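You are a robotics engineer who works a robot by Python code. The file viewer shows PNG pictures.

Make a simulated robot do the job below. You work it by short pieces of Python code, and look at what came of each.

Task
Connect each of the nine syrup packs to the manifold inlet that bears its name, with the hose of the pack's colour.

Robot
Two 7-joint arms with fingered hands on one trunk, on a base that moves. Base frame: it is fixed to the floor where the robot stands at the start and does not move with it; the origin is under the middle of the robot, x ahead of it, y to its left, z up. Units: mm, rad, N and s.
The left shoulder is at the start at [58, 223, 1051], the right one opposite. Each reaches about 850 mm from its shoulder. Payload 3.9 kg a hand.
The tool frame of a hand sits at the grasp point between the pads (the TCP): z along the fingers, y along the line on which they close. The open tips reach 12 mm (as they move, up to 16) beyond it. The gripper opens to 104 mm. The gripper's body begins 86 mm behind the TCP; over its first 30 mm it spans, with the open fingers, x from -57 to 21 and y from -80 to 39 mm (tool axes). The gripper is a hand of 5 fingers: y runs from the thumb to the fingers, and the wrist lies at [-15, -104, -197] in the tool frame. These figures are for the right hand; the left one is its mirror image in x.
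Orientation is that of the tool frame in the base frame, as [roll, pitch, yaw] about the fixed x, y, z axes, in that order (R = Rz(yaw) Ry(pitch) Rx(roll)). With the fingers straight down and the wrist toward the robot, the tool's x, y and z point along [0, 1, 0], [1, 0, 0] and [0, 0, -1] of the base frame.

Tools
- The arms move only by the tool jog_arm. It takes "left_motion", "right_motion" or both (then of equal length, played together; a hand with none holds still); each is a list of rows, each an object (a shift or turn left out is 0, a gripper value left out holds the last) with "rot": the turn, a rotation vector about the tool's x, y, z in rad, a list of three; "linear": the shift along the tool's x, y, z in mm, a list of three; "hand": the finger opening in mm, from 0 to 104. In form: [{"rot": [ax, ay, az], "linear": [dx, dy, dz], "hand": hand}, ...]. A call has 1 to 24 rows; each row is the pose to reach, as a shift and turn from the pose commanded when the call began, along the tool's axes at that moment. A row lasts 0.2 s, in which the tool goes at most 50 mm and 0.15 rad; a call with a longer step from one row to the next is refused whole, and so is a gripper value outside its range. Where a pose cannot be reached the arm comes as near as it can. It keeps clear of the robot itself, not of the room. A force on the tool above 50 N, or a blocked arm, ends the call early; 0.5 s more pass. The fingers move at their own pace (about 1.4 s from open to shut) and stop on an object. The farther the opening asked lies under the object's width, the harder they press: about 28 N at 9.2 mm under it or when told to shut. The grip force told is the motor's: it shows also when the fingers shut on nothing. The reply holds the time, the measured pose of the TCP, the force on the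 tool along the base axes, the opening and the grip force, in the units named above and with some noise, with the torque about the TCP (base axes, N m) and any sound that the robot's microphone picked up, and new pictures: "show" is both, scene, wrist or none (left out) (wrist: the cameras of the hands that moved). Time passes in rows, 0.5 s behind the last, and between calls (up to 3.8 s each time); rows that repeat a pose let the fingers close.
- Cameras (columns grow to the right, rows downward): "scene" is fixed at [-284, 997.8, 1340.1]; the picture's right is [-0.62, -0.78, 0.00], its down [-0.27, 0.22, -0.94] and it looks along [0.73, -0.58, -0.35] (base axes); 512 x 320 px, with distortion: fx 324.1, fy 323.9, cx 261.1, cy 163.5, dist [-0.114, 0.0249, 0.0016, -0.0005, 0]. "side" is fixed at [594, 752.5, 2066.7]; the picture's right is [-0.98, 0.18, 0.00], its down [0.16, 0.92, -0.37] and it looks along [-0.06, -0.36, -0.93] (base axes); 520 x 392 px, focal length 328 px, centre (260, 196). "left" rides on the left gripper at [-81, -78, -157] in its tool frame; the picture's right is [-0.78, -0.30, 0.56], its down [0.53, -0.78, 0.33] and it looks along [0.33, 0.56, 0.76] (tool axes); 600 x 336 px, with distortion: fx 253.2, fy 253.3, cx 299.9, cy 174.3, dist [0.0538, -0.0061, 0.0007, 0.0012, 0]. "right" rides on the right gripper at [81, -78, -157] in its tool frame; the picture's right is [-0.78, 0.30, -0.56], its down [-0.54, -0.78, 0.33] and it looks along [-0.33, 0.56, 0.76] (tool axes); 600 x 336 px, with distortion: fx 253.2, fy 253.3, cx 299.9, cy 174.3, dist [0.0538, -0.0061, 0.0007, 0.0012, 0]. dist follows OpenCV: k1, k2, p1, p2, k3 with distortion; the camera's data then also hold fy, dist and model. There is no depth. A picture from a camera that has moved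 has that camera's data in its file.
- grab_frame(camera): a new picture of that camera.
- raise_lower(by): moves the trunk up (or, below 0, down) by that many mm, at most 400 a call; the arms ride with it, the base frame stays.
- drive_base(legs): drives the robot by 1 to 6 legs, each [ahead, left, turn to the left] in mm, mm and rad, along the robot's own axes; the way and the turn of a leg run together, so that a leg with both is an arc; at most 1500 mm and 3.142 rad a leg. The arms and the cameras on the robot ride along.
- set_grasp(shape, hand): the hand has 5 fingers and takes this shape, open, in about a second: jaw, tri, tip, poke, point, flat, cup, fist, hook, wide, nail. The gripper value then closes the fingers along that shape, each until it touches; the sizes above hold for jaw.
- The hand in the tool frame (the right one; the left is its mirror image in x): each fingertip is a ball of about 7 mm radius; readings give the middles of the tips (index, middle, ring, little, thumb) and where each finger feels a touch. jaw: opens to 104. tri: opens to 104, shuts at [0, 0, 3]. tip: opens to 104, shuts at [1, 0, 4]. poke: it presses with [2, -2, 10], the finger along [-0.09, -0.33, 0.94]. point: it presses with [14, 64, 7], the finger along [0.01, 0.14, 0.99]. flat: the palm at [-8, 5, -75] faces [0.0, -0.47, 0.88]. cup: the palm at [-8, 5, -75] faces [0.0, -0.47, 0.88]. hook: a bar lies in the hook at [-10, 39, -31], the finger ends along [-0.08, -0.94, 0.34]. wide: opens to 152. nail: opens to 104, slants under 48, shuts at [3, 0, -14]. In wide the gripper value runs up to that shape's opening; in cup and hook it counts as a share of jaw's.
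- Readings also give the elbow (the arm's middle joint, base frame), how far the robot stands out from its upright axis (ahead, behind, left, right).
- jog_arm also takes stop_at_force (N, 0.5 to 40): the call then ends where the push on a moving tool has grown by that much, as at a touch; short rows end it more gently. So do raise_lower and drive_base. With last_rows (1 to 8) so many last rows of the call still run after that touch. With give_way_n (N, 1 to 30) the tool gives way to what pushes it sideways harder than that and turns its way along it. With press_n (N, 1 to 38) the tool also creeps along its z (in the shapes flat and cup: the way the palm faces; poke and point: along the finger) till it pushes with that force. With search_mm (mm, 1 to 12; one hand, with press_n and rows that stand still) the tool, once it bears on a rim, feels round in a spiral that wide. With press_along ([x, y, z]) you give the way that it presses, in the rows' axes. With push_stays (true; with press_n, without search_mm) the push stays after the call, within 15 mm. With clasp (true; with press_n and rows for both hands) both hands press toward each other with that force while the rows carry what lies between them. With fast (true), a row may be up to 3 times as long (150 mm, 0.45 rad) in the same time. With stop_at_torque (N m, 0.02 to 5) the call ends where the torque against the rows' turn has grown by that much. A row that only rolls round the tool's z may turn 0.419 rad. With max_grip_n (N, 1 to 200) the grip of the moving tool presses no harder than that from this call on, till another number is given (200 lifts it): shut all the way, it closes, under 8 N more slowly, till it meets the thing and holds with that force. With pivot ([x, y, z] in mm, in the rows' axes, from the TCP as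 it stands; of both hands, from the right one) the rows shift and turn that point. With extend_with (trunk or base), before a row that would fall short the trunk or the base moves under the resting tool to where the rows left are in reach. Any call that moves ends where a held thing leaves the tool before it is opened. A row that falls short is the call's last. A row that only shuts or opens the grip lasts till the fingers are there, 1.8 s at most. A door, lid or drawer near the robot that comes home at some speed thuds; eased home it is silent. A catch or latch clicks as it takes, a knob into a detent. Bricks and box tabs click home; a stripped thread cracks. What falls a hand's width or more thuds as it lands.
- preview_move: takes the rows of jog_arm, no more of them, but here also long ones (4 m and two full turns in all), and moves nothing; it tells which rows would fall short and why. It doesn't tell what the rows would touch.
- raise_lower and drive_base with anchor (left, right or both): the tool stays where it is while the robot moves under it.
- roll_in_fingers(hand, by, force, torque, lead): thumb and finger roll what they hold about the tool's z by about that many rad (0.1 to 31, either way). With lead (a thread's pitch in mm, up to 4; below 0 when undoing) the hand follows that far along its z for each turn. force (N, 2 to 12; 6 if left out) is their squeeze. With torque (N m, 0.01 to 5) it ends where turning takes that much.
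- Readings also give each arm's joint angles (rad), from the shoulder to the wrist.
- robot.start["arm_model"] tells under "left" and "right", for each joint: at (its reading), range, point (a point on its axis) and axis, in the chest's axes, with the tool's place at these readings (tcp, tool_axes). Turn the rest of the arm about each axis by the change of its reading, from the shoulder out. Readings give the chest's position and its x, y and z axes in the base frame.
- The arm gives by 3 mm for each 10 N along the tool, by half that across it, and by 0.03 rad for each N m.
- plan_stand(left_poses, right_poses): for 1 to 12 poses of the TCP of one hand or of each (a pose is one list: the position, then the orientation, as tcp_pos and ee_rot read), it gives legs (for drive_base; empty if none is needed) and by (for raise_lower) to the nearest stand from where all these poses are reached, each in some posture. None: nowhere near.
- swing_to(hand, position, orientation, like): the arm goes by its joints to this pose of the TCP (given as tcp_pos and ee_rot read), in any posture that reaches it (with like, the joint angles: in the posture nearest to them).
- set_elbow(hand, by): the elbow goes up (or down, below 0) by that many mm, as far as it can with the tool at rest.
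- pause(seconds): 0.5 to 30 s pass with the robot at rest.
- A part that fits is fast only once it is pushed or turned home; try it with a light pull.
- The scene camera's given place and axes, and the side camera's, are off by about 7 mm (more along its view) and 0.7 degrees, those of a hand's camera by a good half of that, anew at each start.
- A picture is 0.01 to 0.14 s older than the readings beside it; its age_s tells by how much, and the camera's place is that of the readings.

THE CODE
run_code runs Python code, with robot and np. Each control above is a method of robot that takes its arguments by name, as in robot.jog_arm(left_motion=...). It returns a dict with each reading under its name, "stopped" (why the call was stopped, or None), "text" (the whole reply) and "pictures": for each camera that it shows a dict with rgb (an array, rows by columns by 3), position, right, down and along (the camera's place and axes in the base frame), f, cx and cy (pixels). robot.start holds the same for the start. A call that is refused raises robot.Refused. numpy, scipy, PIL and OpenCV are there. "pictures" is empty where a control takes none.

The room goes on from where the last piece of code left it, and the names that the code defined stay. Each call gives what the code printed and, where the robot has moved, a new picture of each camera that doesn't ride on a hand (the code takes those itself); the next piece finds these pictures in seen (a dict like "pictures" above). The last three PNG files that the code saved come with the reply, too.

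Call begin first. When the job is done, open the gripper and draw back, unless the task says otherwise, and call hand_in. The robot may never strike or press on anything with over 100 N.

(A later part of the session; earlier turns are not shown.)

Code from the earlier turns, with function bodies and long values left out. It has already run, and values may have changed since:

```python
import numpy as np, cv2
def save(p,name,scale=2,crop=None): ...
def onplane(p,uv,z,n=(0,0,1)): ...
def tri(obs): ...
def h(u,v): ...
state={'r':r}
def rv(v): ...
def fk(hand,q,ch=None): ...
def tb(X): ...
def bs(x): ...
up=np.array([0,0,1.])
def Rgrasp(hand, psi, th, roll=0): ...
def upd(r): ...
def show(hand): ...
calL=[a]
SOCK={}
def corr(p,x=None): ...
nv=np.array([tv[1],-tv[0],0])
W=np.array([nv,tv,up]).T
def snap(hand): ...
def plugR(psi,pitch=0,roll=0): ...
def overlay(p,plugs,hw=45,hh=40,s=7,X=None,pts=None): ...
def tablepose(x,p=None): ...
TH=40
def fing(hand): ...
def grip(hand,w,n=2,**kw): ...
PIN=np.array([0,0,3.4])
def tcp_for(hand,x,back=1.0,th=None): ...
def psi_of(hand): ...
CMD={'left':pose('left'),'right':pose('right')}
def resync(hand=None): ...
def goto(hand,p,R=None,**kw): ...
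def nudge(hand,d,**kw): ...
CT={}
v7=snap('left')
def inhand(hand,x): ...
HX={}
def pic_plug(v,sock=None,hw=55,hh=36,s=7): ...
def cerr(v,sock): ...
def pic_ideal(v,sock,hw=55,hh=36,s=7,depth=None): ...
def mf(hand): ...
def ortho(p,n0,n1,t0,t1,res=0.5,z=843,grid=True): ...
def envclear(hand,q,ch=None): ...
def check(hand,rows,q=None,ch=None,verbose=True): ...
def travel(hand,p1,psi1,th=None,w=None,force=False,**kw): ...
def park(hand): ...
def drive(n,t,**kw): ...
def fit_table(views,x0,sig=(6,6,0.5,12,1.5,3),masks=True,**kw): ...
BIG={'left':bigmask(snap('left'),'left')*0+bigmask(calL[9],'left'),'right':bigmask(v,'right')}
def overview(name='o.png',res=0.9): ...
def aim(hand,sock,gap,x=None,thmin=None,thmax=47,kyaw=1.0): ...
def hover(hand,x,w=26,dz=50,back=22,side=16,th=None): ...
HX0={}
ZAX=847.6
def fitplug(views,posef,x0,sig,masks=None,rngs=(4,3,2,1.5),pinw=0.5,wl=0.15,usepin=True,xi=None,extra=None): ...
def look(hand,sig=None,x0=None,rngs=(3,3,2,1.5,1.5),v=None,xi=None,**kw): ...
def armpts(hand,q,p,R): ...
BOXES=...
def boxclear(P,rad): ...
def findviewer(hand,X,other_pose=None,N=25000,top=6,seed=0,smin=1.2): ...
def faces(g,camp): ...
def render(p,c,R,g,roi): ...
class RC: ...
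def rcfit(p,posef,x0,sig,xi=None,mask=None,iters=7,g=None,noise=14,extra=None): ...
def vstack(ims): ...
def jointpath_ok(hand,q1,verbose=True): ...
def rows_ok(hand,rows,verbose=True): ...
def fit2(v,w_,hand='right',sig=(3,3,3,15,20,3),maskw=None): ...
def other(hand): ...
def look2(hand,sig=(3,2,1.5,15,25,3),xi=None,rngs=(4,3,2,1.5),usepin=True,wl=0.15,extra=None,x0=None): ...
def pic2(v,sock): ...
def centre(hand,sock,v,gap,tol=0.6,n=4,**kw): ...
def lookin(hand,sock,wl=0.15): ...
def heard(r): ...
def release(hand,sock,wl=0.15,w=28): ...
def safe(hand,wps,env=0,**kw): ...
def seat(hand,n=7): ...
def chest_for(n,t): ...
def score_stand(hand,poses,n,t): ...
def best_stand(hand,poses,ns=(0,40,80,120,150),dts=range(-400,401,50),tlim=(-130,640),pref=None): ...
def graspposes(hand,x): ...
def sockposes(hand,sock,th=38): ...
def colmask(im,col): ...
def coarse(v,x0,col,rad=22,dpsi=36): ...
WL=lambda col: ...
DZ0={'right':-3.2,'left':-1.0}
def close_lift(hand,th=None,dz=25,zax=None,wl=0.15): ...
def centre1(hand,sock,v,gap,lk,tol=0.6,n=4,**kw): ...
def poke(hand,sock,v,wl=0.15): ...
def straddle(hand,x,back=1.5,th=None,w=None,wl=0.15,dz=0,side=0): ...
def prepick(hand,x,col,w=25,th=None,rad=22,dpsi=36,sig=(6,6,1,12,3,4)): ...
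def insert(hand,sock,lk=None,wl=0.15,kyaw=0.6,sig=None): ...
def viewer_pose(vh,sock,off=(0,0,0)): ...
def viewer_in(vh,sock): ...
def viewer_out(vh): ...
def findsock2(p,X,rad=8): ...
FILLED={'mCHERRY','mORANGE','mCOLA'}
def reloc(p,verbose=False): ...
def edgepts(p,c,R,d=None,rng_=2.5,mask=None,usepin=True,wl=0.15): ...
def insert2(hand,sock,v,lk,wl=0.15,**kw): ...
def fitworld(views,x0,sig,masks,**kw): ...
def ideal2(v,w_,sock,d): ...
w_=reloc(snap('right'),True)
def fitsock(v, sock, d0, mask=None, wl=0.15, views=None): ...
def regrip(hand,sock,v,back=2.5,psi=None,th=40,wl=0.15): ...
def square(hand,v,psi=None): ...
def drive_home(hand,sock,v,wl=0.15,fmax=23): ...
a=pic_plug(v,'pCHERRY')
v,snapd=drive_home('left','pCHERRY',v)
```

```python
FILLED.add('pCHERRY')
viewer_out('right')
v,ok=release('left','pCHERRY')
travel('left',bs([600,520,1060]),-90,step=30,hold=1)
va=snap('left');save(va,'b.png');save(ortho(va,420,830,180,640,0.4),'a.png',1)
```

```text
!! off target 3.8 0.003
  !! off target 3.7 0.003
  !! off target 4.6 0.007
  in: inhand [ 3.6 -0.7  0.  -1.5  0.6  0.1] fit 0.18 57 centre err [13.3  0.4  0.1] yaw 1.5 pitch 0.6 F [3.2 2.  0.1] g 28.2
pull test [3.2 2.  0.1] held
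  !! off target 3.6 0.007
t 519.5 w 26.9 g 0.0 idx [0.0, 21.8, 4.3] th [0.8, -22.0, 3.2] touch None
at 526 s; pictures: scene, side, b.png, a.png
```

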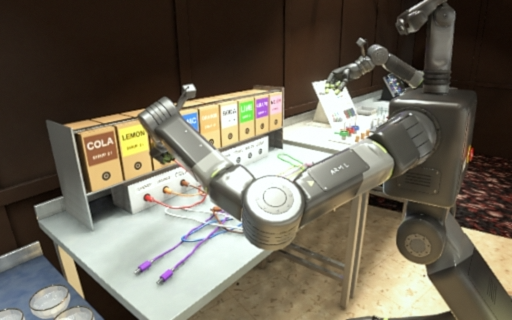

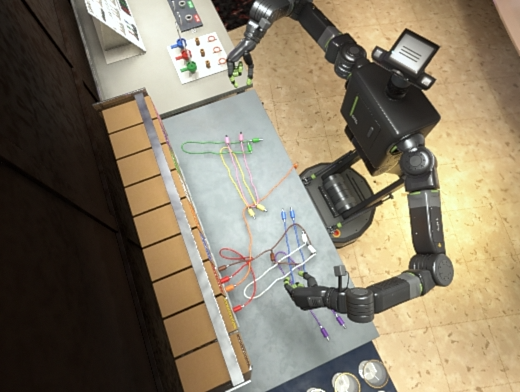

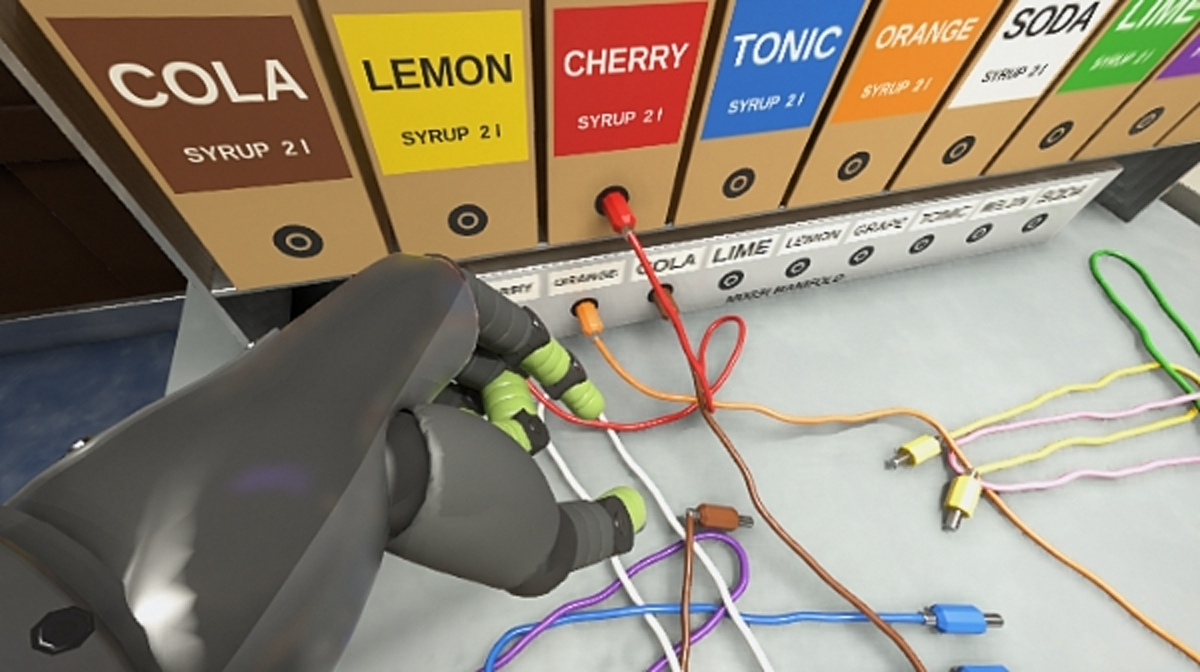

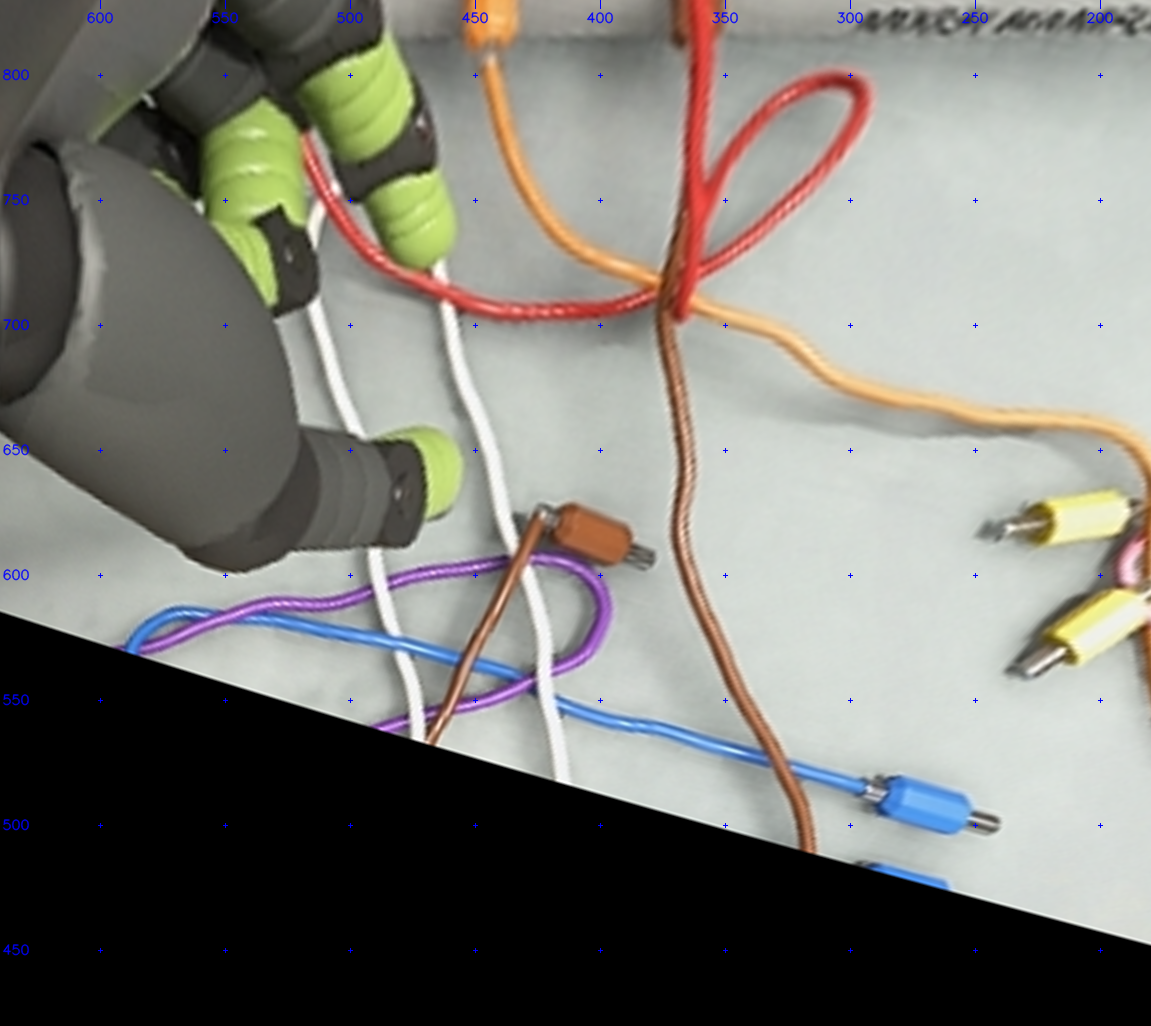

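```python
x=np.array([616,402,ZAX+3,-112,-10,0])
st=best_stand('left',graspposes('left',x));
drive(80,300)
x=coarse(va,x,'brown')
def two_views(hand,x,col,th=None):
    p,R=tcp_for(hand,x,back=22,th=th);a=plugR(x[3])[:,0]
    v1=reloc(hover(hand,x,w=25,th=th,side=26))
    goto(hand,p+[0,0,50]-a*75+R[:,1]*25,R,step=25,hold=2);v2=reloc(snap(hand))
    x,E=fit_table([v1,v2],x,sig=(8,8,6,12,20,20),rngs=(5,4,3,2,1.5),wl=WL(col))
    return x,np.hstack([overlay(z,[tablepose(x)],50,40,6) for z in(v1,v2)])
x,im=two_views('left',x,'brown');save(im,'a.png',1)
```

```text
[(np.float64(0.66), 80, 155), (np.float64(0.57), 80, 105), (np.float64(0.5), 40, 155), (np.float64(0.79), 120, 155), (np.float64(0.71), 120, 105)]
base [ 84.1 296.1   0. ] 0.36
coarse [   0.9  613.5  405.  -112. ]
left tcp [596.4 436.8 905.6] q [0.833, 0.764, -0.714, 1.607, 1.536, -1.033, 0.305] elbow [287.8 740.6 990.2] F [0.4 0.6 0. ] w 24.0 g 0.0 t 531.8
plug [ 614.2  405.6  850.4 -106.3  -17.     3.6] [  0.2 169. ] sd [0.1 0.3 0.6 0.5 1.  2.2]
at 533 s; pictures: scene, side, a.png
```

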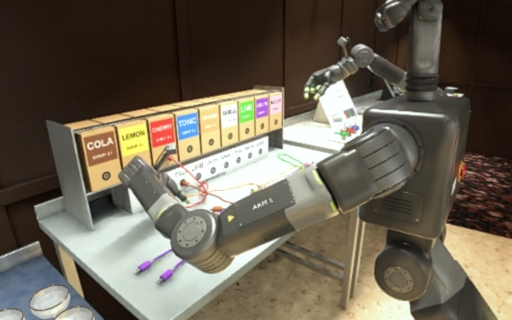

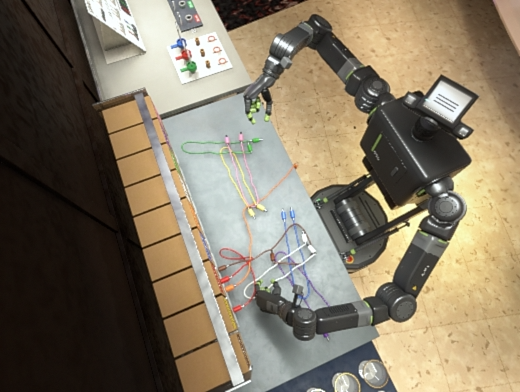

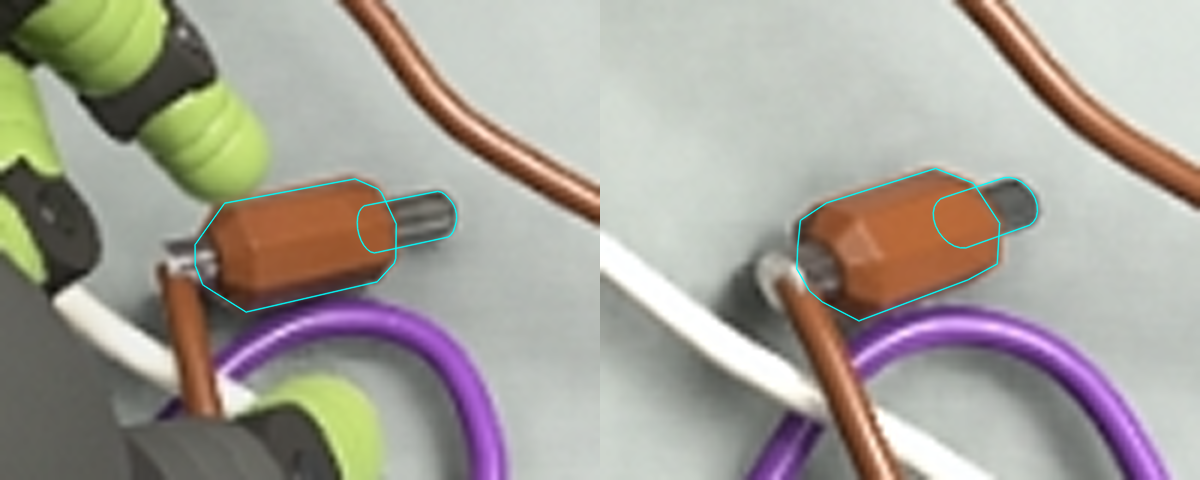

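```python
def free_grasp_pose(hand,x,back,th,dzp=1.5,roll=0):
    c,Rp=tablepose(x);R=Rgrasp(hand,x[3],th,roll);return c-back*Rp[:,0]+dzp*up-R@PIN,R
p,R=free_grasp_pose('left',x,3,33,2.0);print(tb(p))
goto('left',p+[0,0,35],R,w=30,step=20,hold=1)
r=goto('left',p+[0,0,10],R,step=5,hold=2,stop_at_force=3)
v=reloc(snap('left'));x2,E=fit_table([v],x,sig=(3,3,0.2,5,1,3));p2,R2=free_grasp_pose('left',x2,3,33,2.0);d=p2-v['tool'][0];print(tb(d))
r=goto('left',CMD['left'][0]+d,R2,step=2,hold=2,k=0,stop_at_force=3);show('left');fing('left')
va=snap('left')
save(overlay(va,[tablepose(x2)],70,55,6),'a.png',1)
```

```text
[615.5 410.1 856.1]
plug [ 614.8  405.6  850.4 -106.9  -16.7    3. ] [  0.1 119. ] sd [0.1 0.2 0.2 0.6 0.9 2.5]
[ -0.2   0.  -11.8]
left tcp [617.  410.8 855.2] q [0.833, 0.693, -0.833, 1.604, 1.255, -0.923, 0.466] elbow [300.1 717.9 975.6] F [ 0.5 -0.6 -0.7] w 26.8 g 0.1 t 538.1
t 538.1 w 26.8 g 0.1 idx [-0.1, 22.2, 4.3] th [-0.3, -22.0, 3.3] touch None
at 538 s; pictures: scene, side, a.png
```

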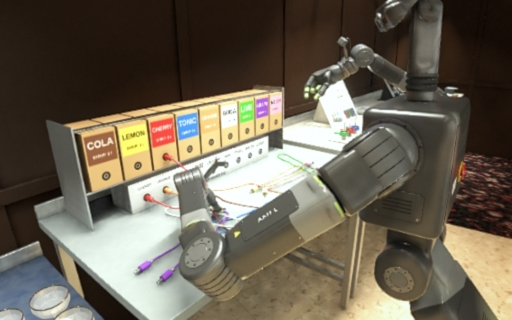

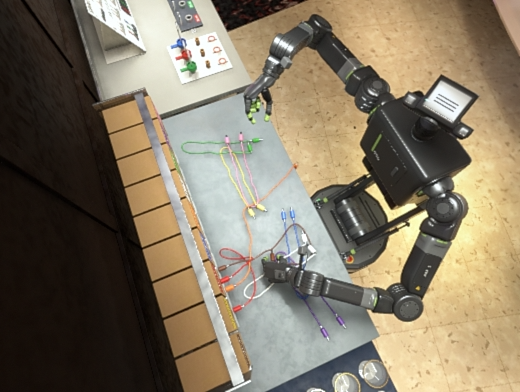

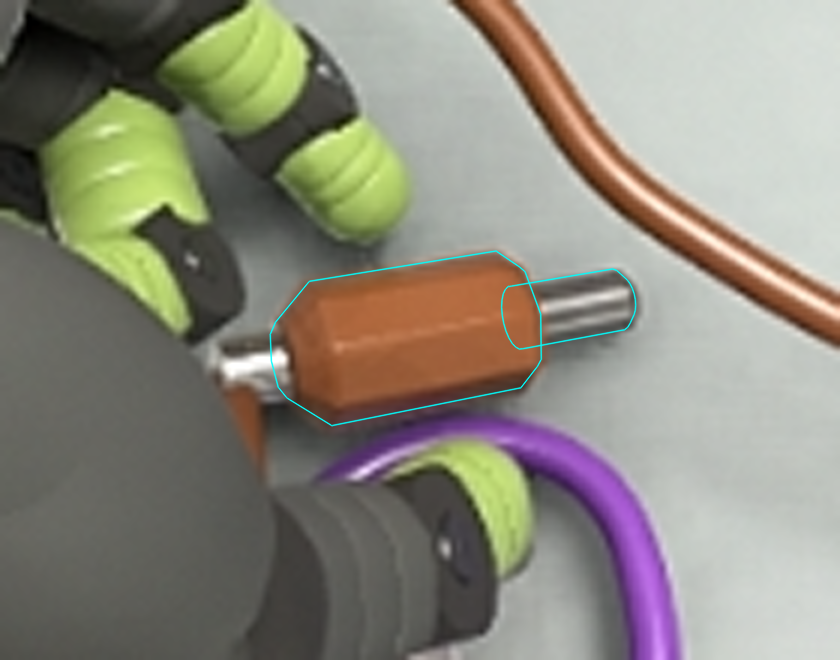

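```python
grip('left',0,2);fing('left');va=snap('left')
nudge('left',[8,0,22],step=6,hold=1);fing('left')
HX['left']=np.array([3,-0.8,-1.,0,-10,0]);HX0['left']=HX['left'].copy()
v=look('left',sig=(3,2,1,6,3,5),rngs=(5,4,3,2,1.5))
save(vstack([overlay(va,[tablepose(x2)],55,36,7),pic_plug(v)]),'a.png',1)
```

```text
t 539.9 w 5.0 g 27.9 idx [-1.0, 12.3, 4.8] th [1.3, -11.1, 3.0] touch [[0.3, 8.9, 4.5], None, None, None, [1.1, -6.5, 5.2]]
t 541.1 w 5.0 g 28.2 idx [-1.0, 12.3, 4.8] th [1.3, -11.1, 3.0] touch [[-0.2, 9.3, 3.9], None, None, None, [0.2, -6.9, 4.2]]
ns 3 inhand [ 1.2  0.6 -1.  -5.5 -8.9 -1.1] fit 0.09 88 | tip [613.5 381.5 866.2] yaw -112.5 pitch -15.8
at 541 s; pictures: scene, side, a.png
```

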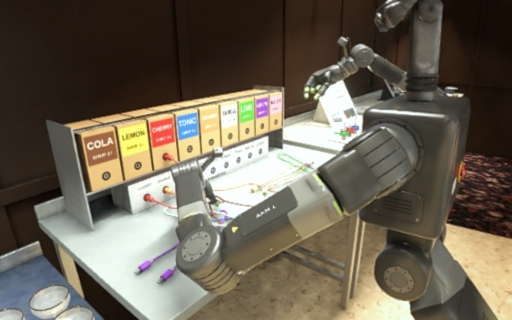

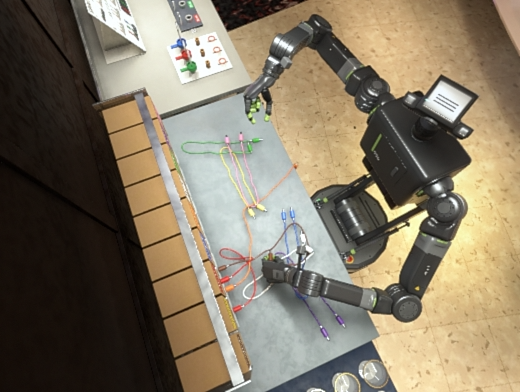

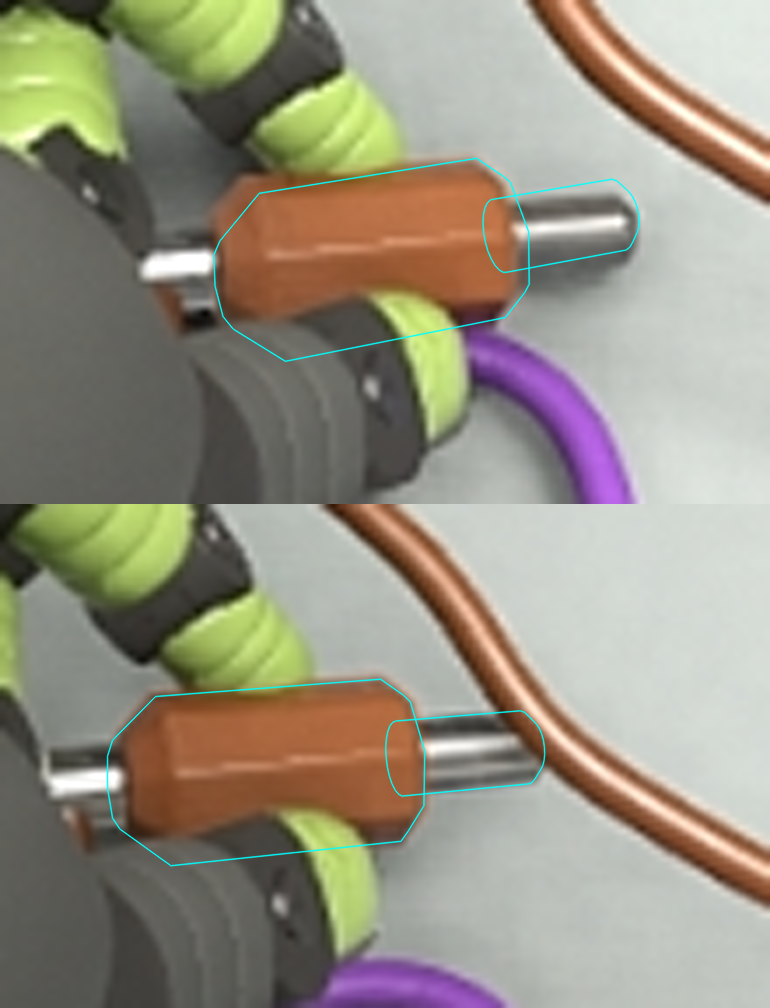

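```python
travel('left',bs([650,450,925]),-70,th=40,step=15)
r=drive(100,420,stop_at_force=5);show('left');overview('a.png')
travel('left',bs([700,600,940]),-30,th=42,step=15,hold=1);show('left')
v=look('left',sig=(3,2,.5,6,10,3),rngs=(5,4,3,2,1.5));save(v,'b.png');overview('c.png');
```

```text
base [ 98.7 420.7   0. ] 0.53
left tcp [665.5 576.4 926. ] q [0.778, 0.73, -0.702, 1.864, 0.668, -1.07, 1.386] elbow [299.1 856.3 974.6] F [0.1 0.3 0.5] w 5.0 g 28.4 t 546.4
check: err 0.000 margin 0.42 minJ4 1.84 clear (-27, 'glass') qend [0.81, 0.47, -0.72, 1.84, 0.06, -1.58, 1.96]
Traceback (most recent call last):
  File "code91", line 3, in <module>
    travel('left',bs([700,600,940]),-30,th=42,step=15,hold=1);show('left')
    ~~~~~~^^^^^^^^^^^^^^^^^^^^^^^^^^^^^^^^^^^^^^^^^^^^^^^^^^^
  File "code38", line 25, in travel
    if not force: raise RuntimeError('path check failed')
                  ^^^^^^^^^^^^^^^^^^^^^^^^^^^^^^^^^^^^^^^
RuntimeError: path check failed
at 546 s; pictures: scene, side, a.png
```

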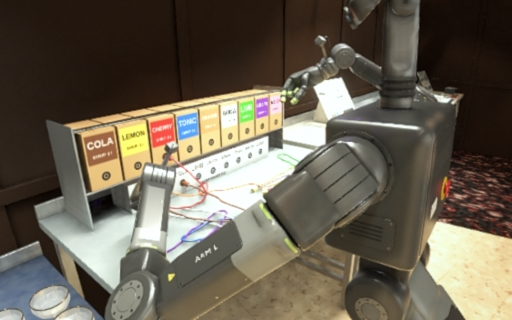

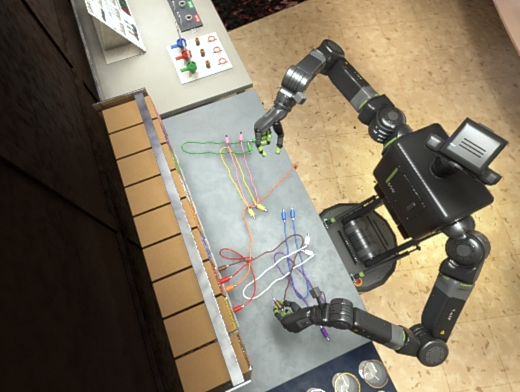

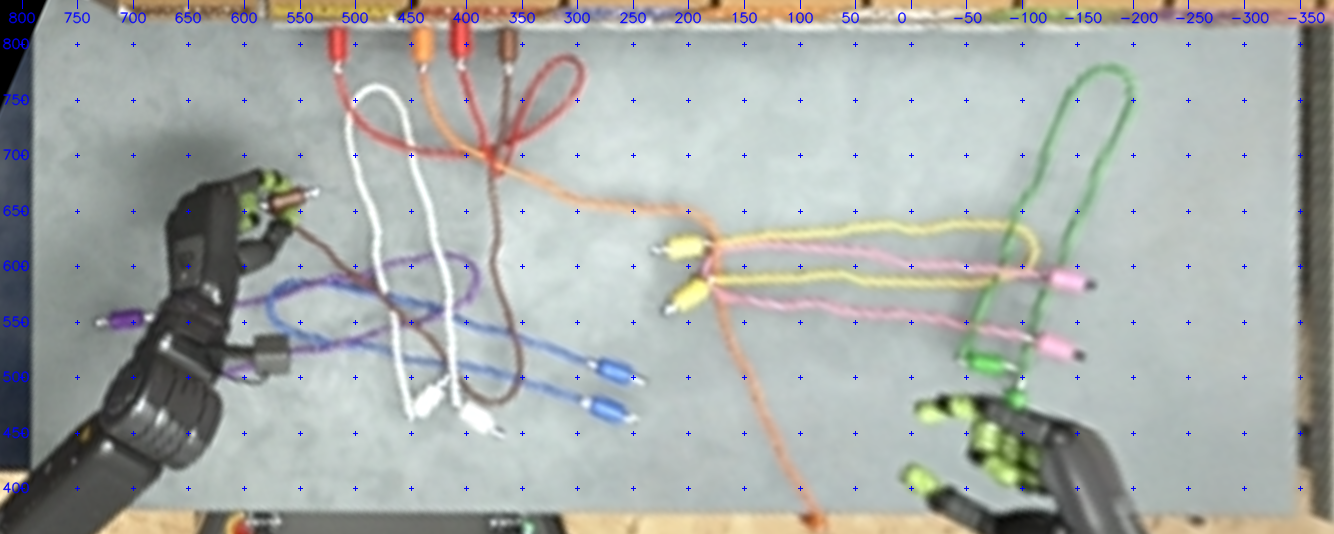

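```python
r=upd(robot.set_elbow(hand='left',by=110));show('left');resync('left')
print(envclear('left',state['r']['left_joint angles']))
c1,c2=corr(calL[9]),v7
for nm,a,b in (('near-front rim',None,None),('rim back row1',(285,158),(386,172)),('rim mid row1',(115,175),(245,178)),('rim back row2',(256,88),(376,110)),('rim back row4',(348,35),(471,52)),('foot back row4',(366,113),(480,127))):
    if a: X,e=tri([(c1,h(*a)),(c2,h(*b))]);print(nm,tb(X),e)
X=onplane(c2,h(90,190),tb(tri([(c1,h(115,175)),(c2,h(245,178))])[0])[2]);print('front rim',tb(X))
```

```text
left tcp [665.6 576.2 925.7] q [1.255, 0.925, -1.375, 1.862, 0.707, -0.803, 1.775] elbow [ 318.   895.9 1080.1] F [-0.3 -1.  -1.2] w 5.0 g 27.8 t 547.9
(34, 'glass')
rim back row1 [663.  912.4 800.9] [0.5, 0.5]
rim mid row1 [550.4 906.2 810.8] [0.9, 0.9]
rim back row2 [664.4 981.3 825.7] [2.2, 2.2]
rim back row4 [ 780.5 1137.   802.3] [0.5, 0.5]
foot back row4 [ 775.9 1107.9  724. ] [0.9, 0.9]
front rim [440.4 910.3 810.8]
at 548 s; pictures: scene, side
```

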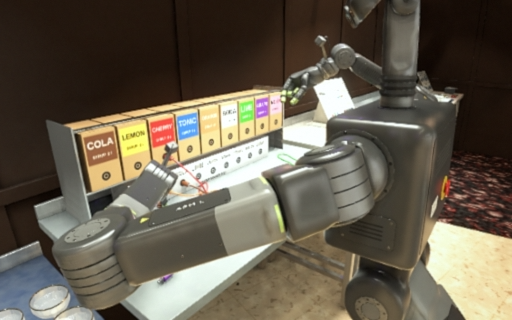

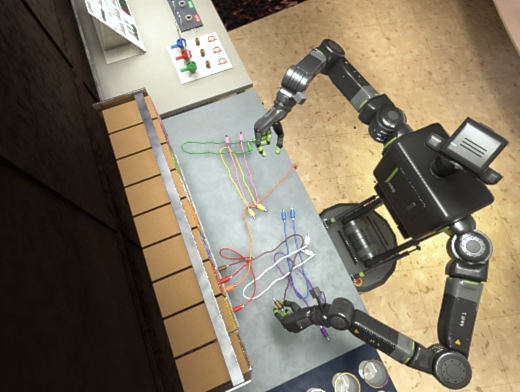

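```python
BOXES['glass']=([380,795,0],[1100,1500,860])
def envclear(hand,q,ch=None):
    p,R,pts=fk(hand,q,ch);P=tb(pts);cam=tb(p+R@CT[hand][0])
    S_=[(P[3]+(P[5]-P[3])*s,62 if s<0.3 else 50) for s in np.linspace(0,1,6)]+[(P[1]+(P[3]-P[1])*s,60) for s in(0.5,0.75)]+[(P[6],40),(cam,26)]
    boxes={'table':([378,-350,0],[1100,790,850]),'rack':([816,-260,0],[1100,720,1137]),'glass':BOXES['glass'],'rtable':([380,-1500,0],[1100,-360,870]),'bottles':([450,-1500,0],[1100,-430,1010])}
    best=(1e9,None)
    for X,rad in S_:
        for nm,(lo,hi) in boxes.items():
            d=np.linalg.norm(np.maximum(0,np.maximum(np.array(lo)-X,X-np.array(hi))))-rad
            if d<best[0]:best=(d,nm)
    return round(best[0]),best[1]
travel('left',bs([715,670,975]),-10,th=42,step=15,hold=1);show('left');overview('a.png')
travel('left',bs([770,680,1015]),0,th=44,step=12,hold=1);show('left')
travel('left',bs([755,649,1000]),0,th=44,step=12,hold=1);show('left');fing('left')
v=look('left',sig=(3,2,.5,6,10,3),rngs=(5,4,3,2,1.5));save(pic_plug(v,'pCOLA'),'b.png',1);overview('c.png');
```

```text
left tcp [718.  669.8 975.1] q [1.292, 0.661, -1.253, 1.726, 0.374, -1.733, 2.496] elbow [ 375.7  832.4 1073. ] F [-0.9 -0.1  0.5] w 4.9 g 27.6 t 551.2
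left tcp [ 770.2  679.5 1014.7] q [1.41, 0.501, -1.243, 1.419, 0.363, -1.772, 2.496] elbow [ 412.1  790.4 1092.8] F [-0.6 -0.1 -0.3] w 4.9 g 27.7 t 552.9
left tcp [755.6 648.9 999.3] q [1.386, 0.461, -1.272, 1.466, 0.353, -1.829, 2.566] elbow [ 416.6  778.  1086.4] F [-0.7 -0.8 -0.6] w 4.9 g 27.9 t 554.9
t 554.9 w 4.9 g 27.9 idx [-1.0, 12.3, 4.8] th [1.7, -12.1, 3.2] touch [[-0.5, 8.6, 4.6], None, None, None, [0.4, -6.7, 4.1]]
ns 1 inhand [  1.1   0.6  -1.   -4.  -11.5  -0.9] fit 0.13 59 | tip [788.9 647.6 991. ] yaw -4.0 pitch -7.3
at 555 s; pictures: scene, side, a.png, b.png, c.png
```

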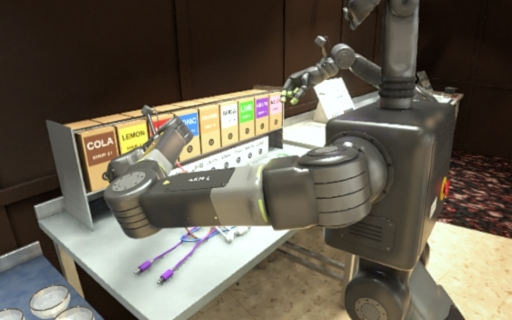

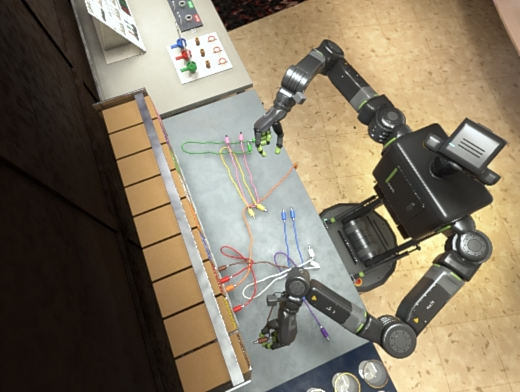

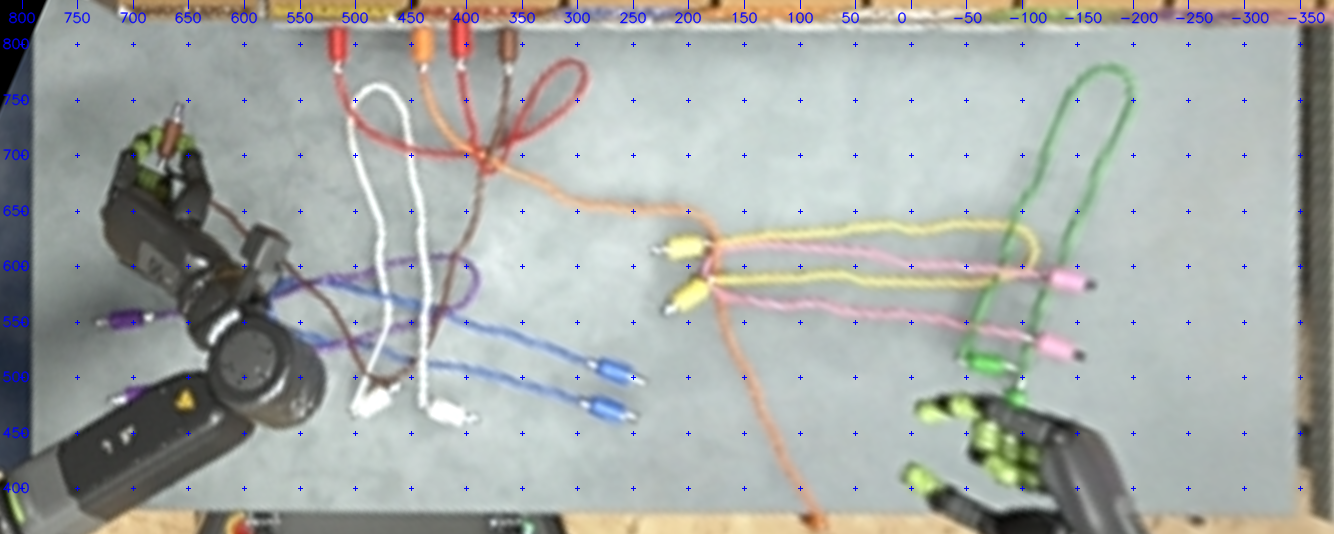

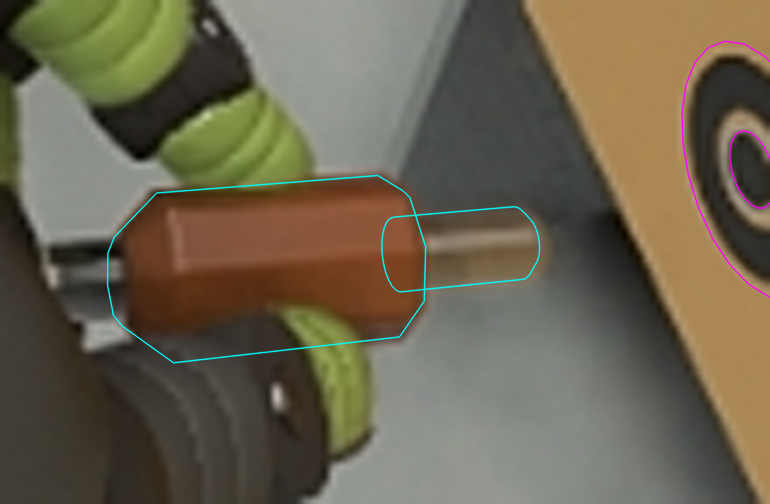

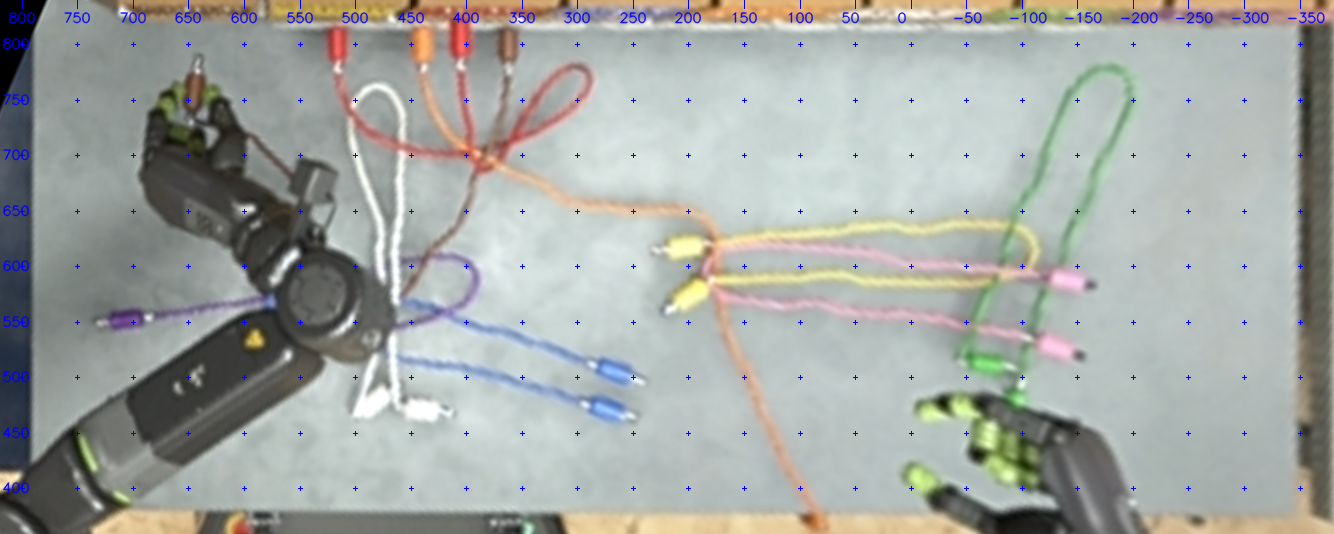

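```python
HX['left']=np.array([1.2,0.6,-1,-5.5,-9,0]);HX0['left']=HX['left'].copy()
p,R=aim('left','pCOLA',11,kyaw=0.7,thmax=50);check('left',[(p,R),(p+30*nv,R)]);goto('left',p,R,step=10,hold=1)
viewer_in('right','pCOLA')
v=look2('left');save(pic2(v,'pCOLA'),'b.png',1)
print(insert2('left','pCOLA',v,look2))
```

```text
check: err 0.000 margin 0.21 minJ4 1.21 clear (51, 'rack') qend [1.4, 0.35, -1.29, 1.21, 0.27, -1.7, 2.62]
(0, 0, 0) unsafe: ikerr 0.001 env 88 arm 8 [1.59, 0.34, -1.3, 1.27, 1.76, -1.37, 1.98]
(0, 0, 0) unsafe: ikerr 0.001 env 88 arm 13 [1.6, 0.34, -1.31, 1.27, 1.76, -1.37, 1.98]
(0, 0, 0) unsafe: ikerr 0.001 env 88 arm 12 [1.6, 0.34, -1.31, 1.27, 1.76, -1.37, 1.98]
right tcp [ 637.4  449.6 1045.3] q [1.604, 0.412, -1.316, 1.312, 1.792, -1.37, 1.962] elbow [ 433.4   87.7 1149.3] F [-0.9 -0.4 -0.4] w 30.2 g 0.2 t 560.5
ns 1 2 inhand [ 1.2  0.3 -0.6 -6.7 -6.9 -0.4] fit 0.2 [78, 38] sdp 1.3 | tip [806.3 649.4 996. ] yaw -3.0 pitch 1.8
  err [11.1 -0.5 -2. ]
ns 1 2 inhand [ 1.7  1.  -1.9 -7.2 -6.5 -0.1] fit 0.15 [80, 33] sdp 1.6 | tip [812.9 648.6 992.2] yaw -3.5 pitch 2.1
  err [4.4 0.3 1.7]
ns 1 2 inhand [ 1.3  0.5 -0.7 -6.4 -7.3  0.5] fit 0.12 [74, 30] sdp 1.7 | tip [813.9 648.1 994.1] yaw -2.6 pitch 1.5
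  err [ 3.4  0.8 -0.1]
ns 1 2 inhand [ 1.4  0.2 -0.2 -4.6 -8.1  0.4] fit 0.15 [78, 34] sdp 1.4 | tip [812.8 650.  994.7] yaw -0.9 pitch 0.6
  err [ 4.5 -1.1 -0.7]
ns 1 2 inhand [ 1.5  0.3 -0.3 -5.4 -6.8  0.2] fit 0.17 [78, 33] sdp 1.4 | tip [812.7 648.7 994.4] yaw -1.8 pitch 1.9
left tcp [786.4 649.3 997.4] q [1.382, 0.377, -1.276, 1.304, 0.265, -1.766, 2.628] elbow [ 426.5  750.8 1083.4] F [-1.   0.5  0.6] w 4.9 g 28.6 t 566.4
ns 1 inhand [ 1.4  0.4 -0.3 -4.2 -6.6  0.1] fit 0.18 51 | tip [820.8 648.8 994.7] yaw -0.4 pitch 2.2
tip err [-3.5  0.1 -0.7] centre err [25.6 -0.1  0.4]
  in: inhand [  1.2   0.3  -0.4  -4.2 -11.   -0.6] fit 0.3 48 centre err [25.4 -0.4 -1.2] yaw -0.3 pitch -2.3 F [-3.4  0.7  0.2] g 28.1
     tips x -1.0 1.3
  in: inhand [ 1.1  0.5 -0.4 -3.7 -8.7 -0.5] fit 0.19 51 centre err [21.4 -0.  -0. ] yaw 0.1 pitch 0.1 F [-3.8  0.7  0.2] g 28.2
     tips x -0.1 1.7
  in: inhand [ 1.2  0.5 -0.4 -3.7 -8.7 -0.3] fit 0.2 51 centre err [21.4 -0.  -0. ] yaw 0.1 pitch 0.1 F [-3.8  0.7  0.2] g 28.2
  in: inhand [ 0.7  0.6 -0.4 -3.5 -6.5 -1.1] fit 0.19 50 centre err [21.2  0.3  0.9] yaw 0.2 pitch 2.1 F [-6.8  0.3  1.2] g 28.3
     tips x -0.1 1.7
  !! off target 4.9 0.005
  in: inhand [  0.1   0.6  -0.4  -4.2 -11.   -0.8] fit 0.21 47 centre err [19.  -0.2 -0.9] yaw -0.2 pitch -2.3 F [-12.1  -0.    1.6] g 28.4
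     tips x -0.1 1.6
  !! off target 5.5 0.005
  in: inhand [ -0.4   0.7  -0.4  -3.8 -11.4  -0.2] fit 0.18 49 centre err [18.9  0.1 -1. ] yaw 0.1 pitch -2.8 F [-14.4  -0.3   1.1] g 28.5
     tips x -0.1 3.6
  !! off target 7.4 0.005
  in: inhand [-0.3  0.7 -0.4 -7.1 -9.3 -0.3] fit 0.16 46 centre err [17.9 -1.3 -0.4] yaw -3.1 pitch -0.8 F [-15.9  -0.9   1.6] g 27.9
     tips x -0.1 3.6
  >> heard: snap
  in: inhand [ 0.2  0.7 -0.4 -6.  -8.8 -0.4] fit 0.14 48 centre err [14.3 -0.8 -0.2] yaw -2.1 pitch -0.2 F [-11.8  -0.5   0.8] g 28.5
     tips x -0.1 1.5
snap True
left tcp [800.5 647.9 997.3] q [1.393, 0.339, -1.271, 1.211, 0.26, -1.721, 2.602] elbow [ 428.1  737.4 1086.4] F [-12.8   0.2   0.3] w 5.0 g 28.5 t 576.3
  !! off target 4.4 0.001
  !! off target 6.1 0.004
  !! off target 3.9 0.004
  in: inhand [ 2.   0.5 -0.4 -3.7 -9.  -0.7] fit 0.19 49 centre err [13.5 -0.2 -0.2] yaw -0.0 pitch -0.2 F [ 4.5 -0.5  0.2] g 27.8
pull test [ 4.5 -0.5  0.2] held
t 585.5 w 30.0 g 0.1 idx [0.6, 21.9, 3.6] th [1.0, -22.4, 3.4] touch None
True
at 588 s; pictures: scene, side, b.png, a.png
```

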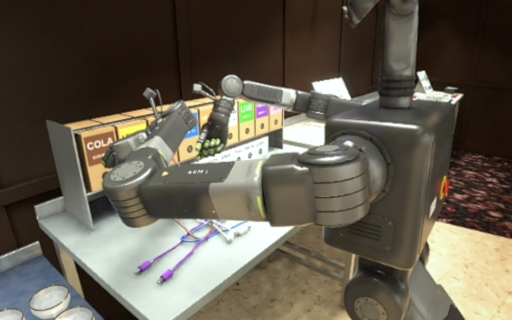

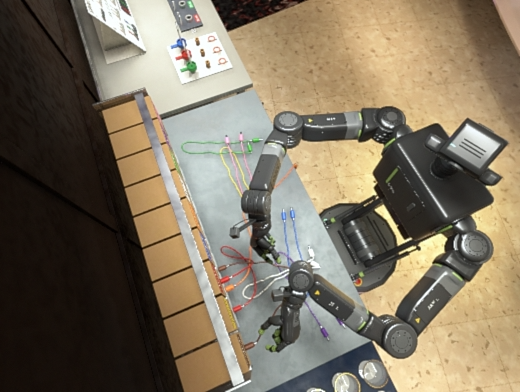

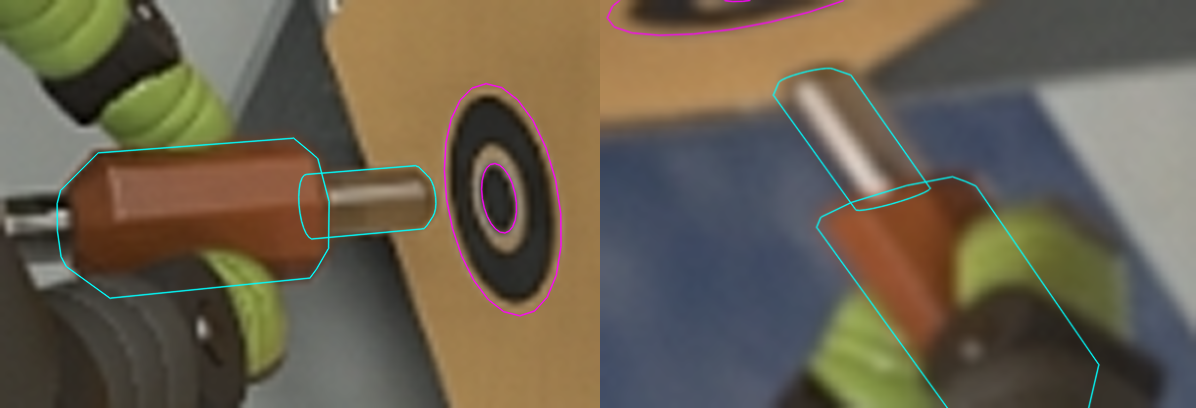

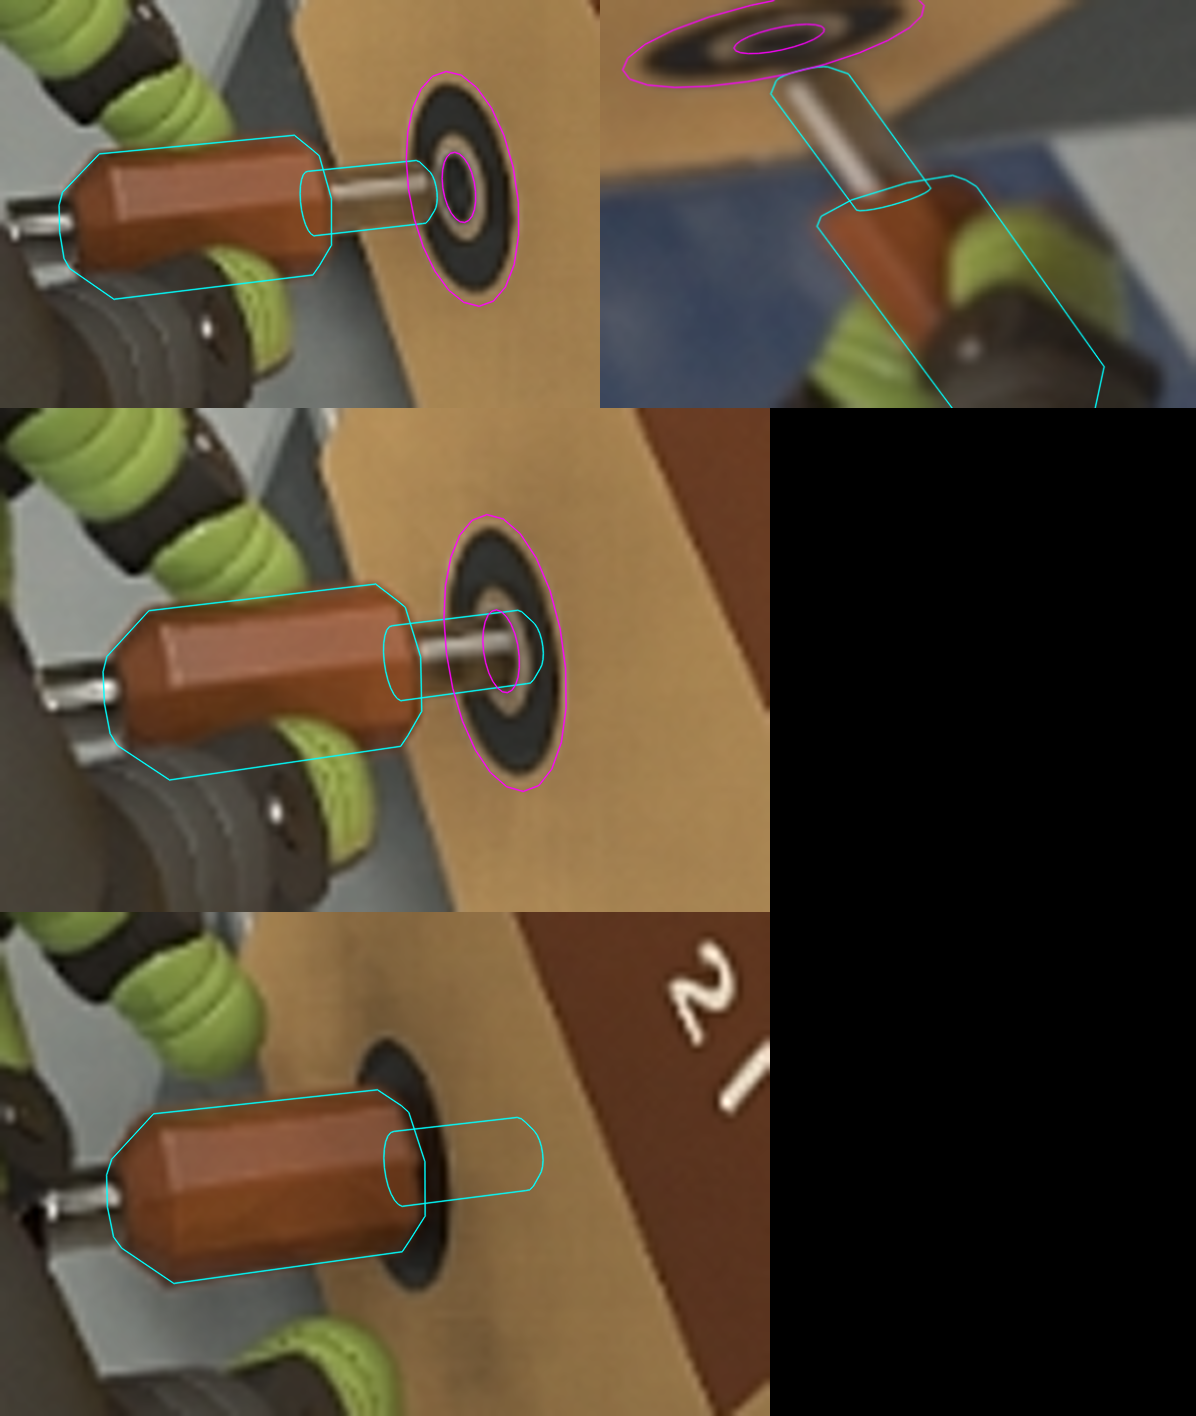

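```python
viewer_out('right')
travel('left',bs([560,690,1060]),-90,step=30,hold=1)
va=snap('left');save(ortho(va,390,830,200,760,0.45),'a.png',1)
park('left')
drive(100,-20)
travel('left',bs([560,240,1020]),-95,step=30,hold=1)
vb=snap('left');save(vb,'b.png');save(ortho(vb,370,830,-230,290,0.42),'c.png',1)
```

```text
base [ 97.9 -15.5   0. ] 0.93
at 602 s; pictures: scene, side, a.png, b.png, c.png
```

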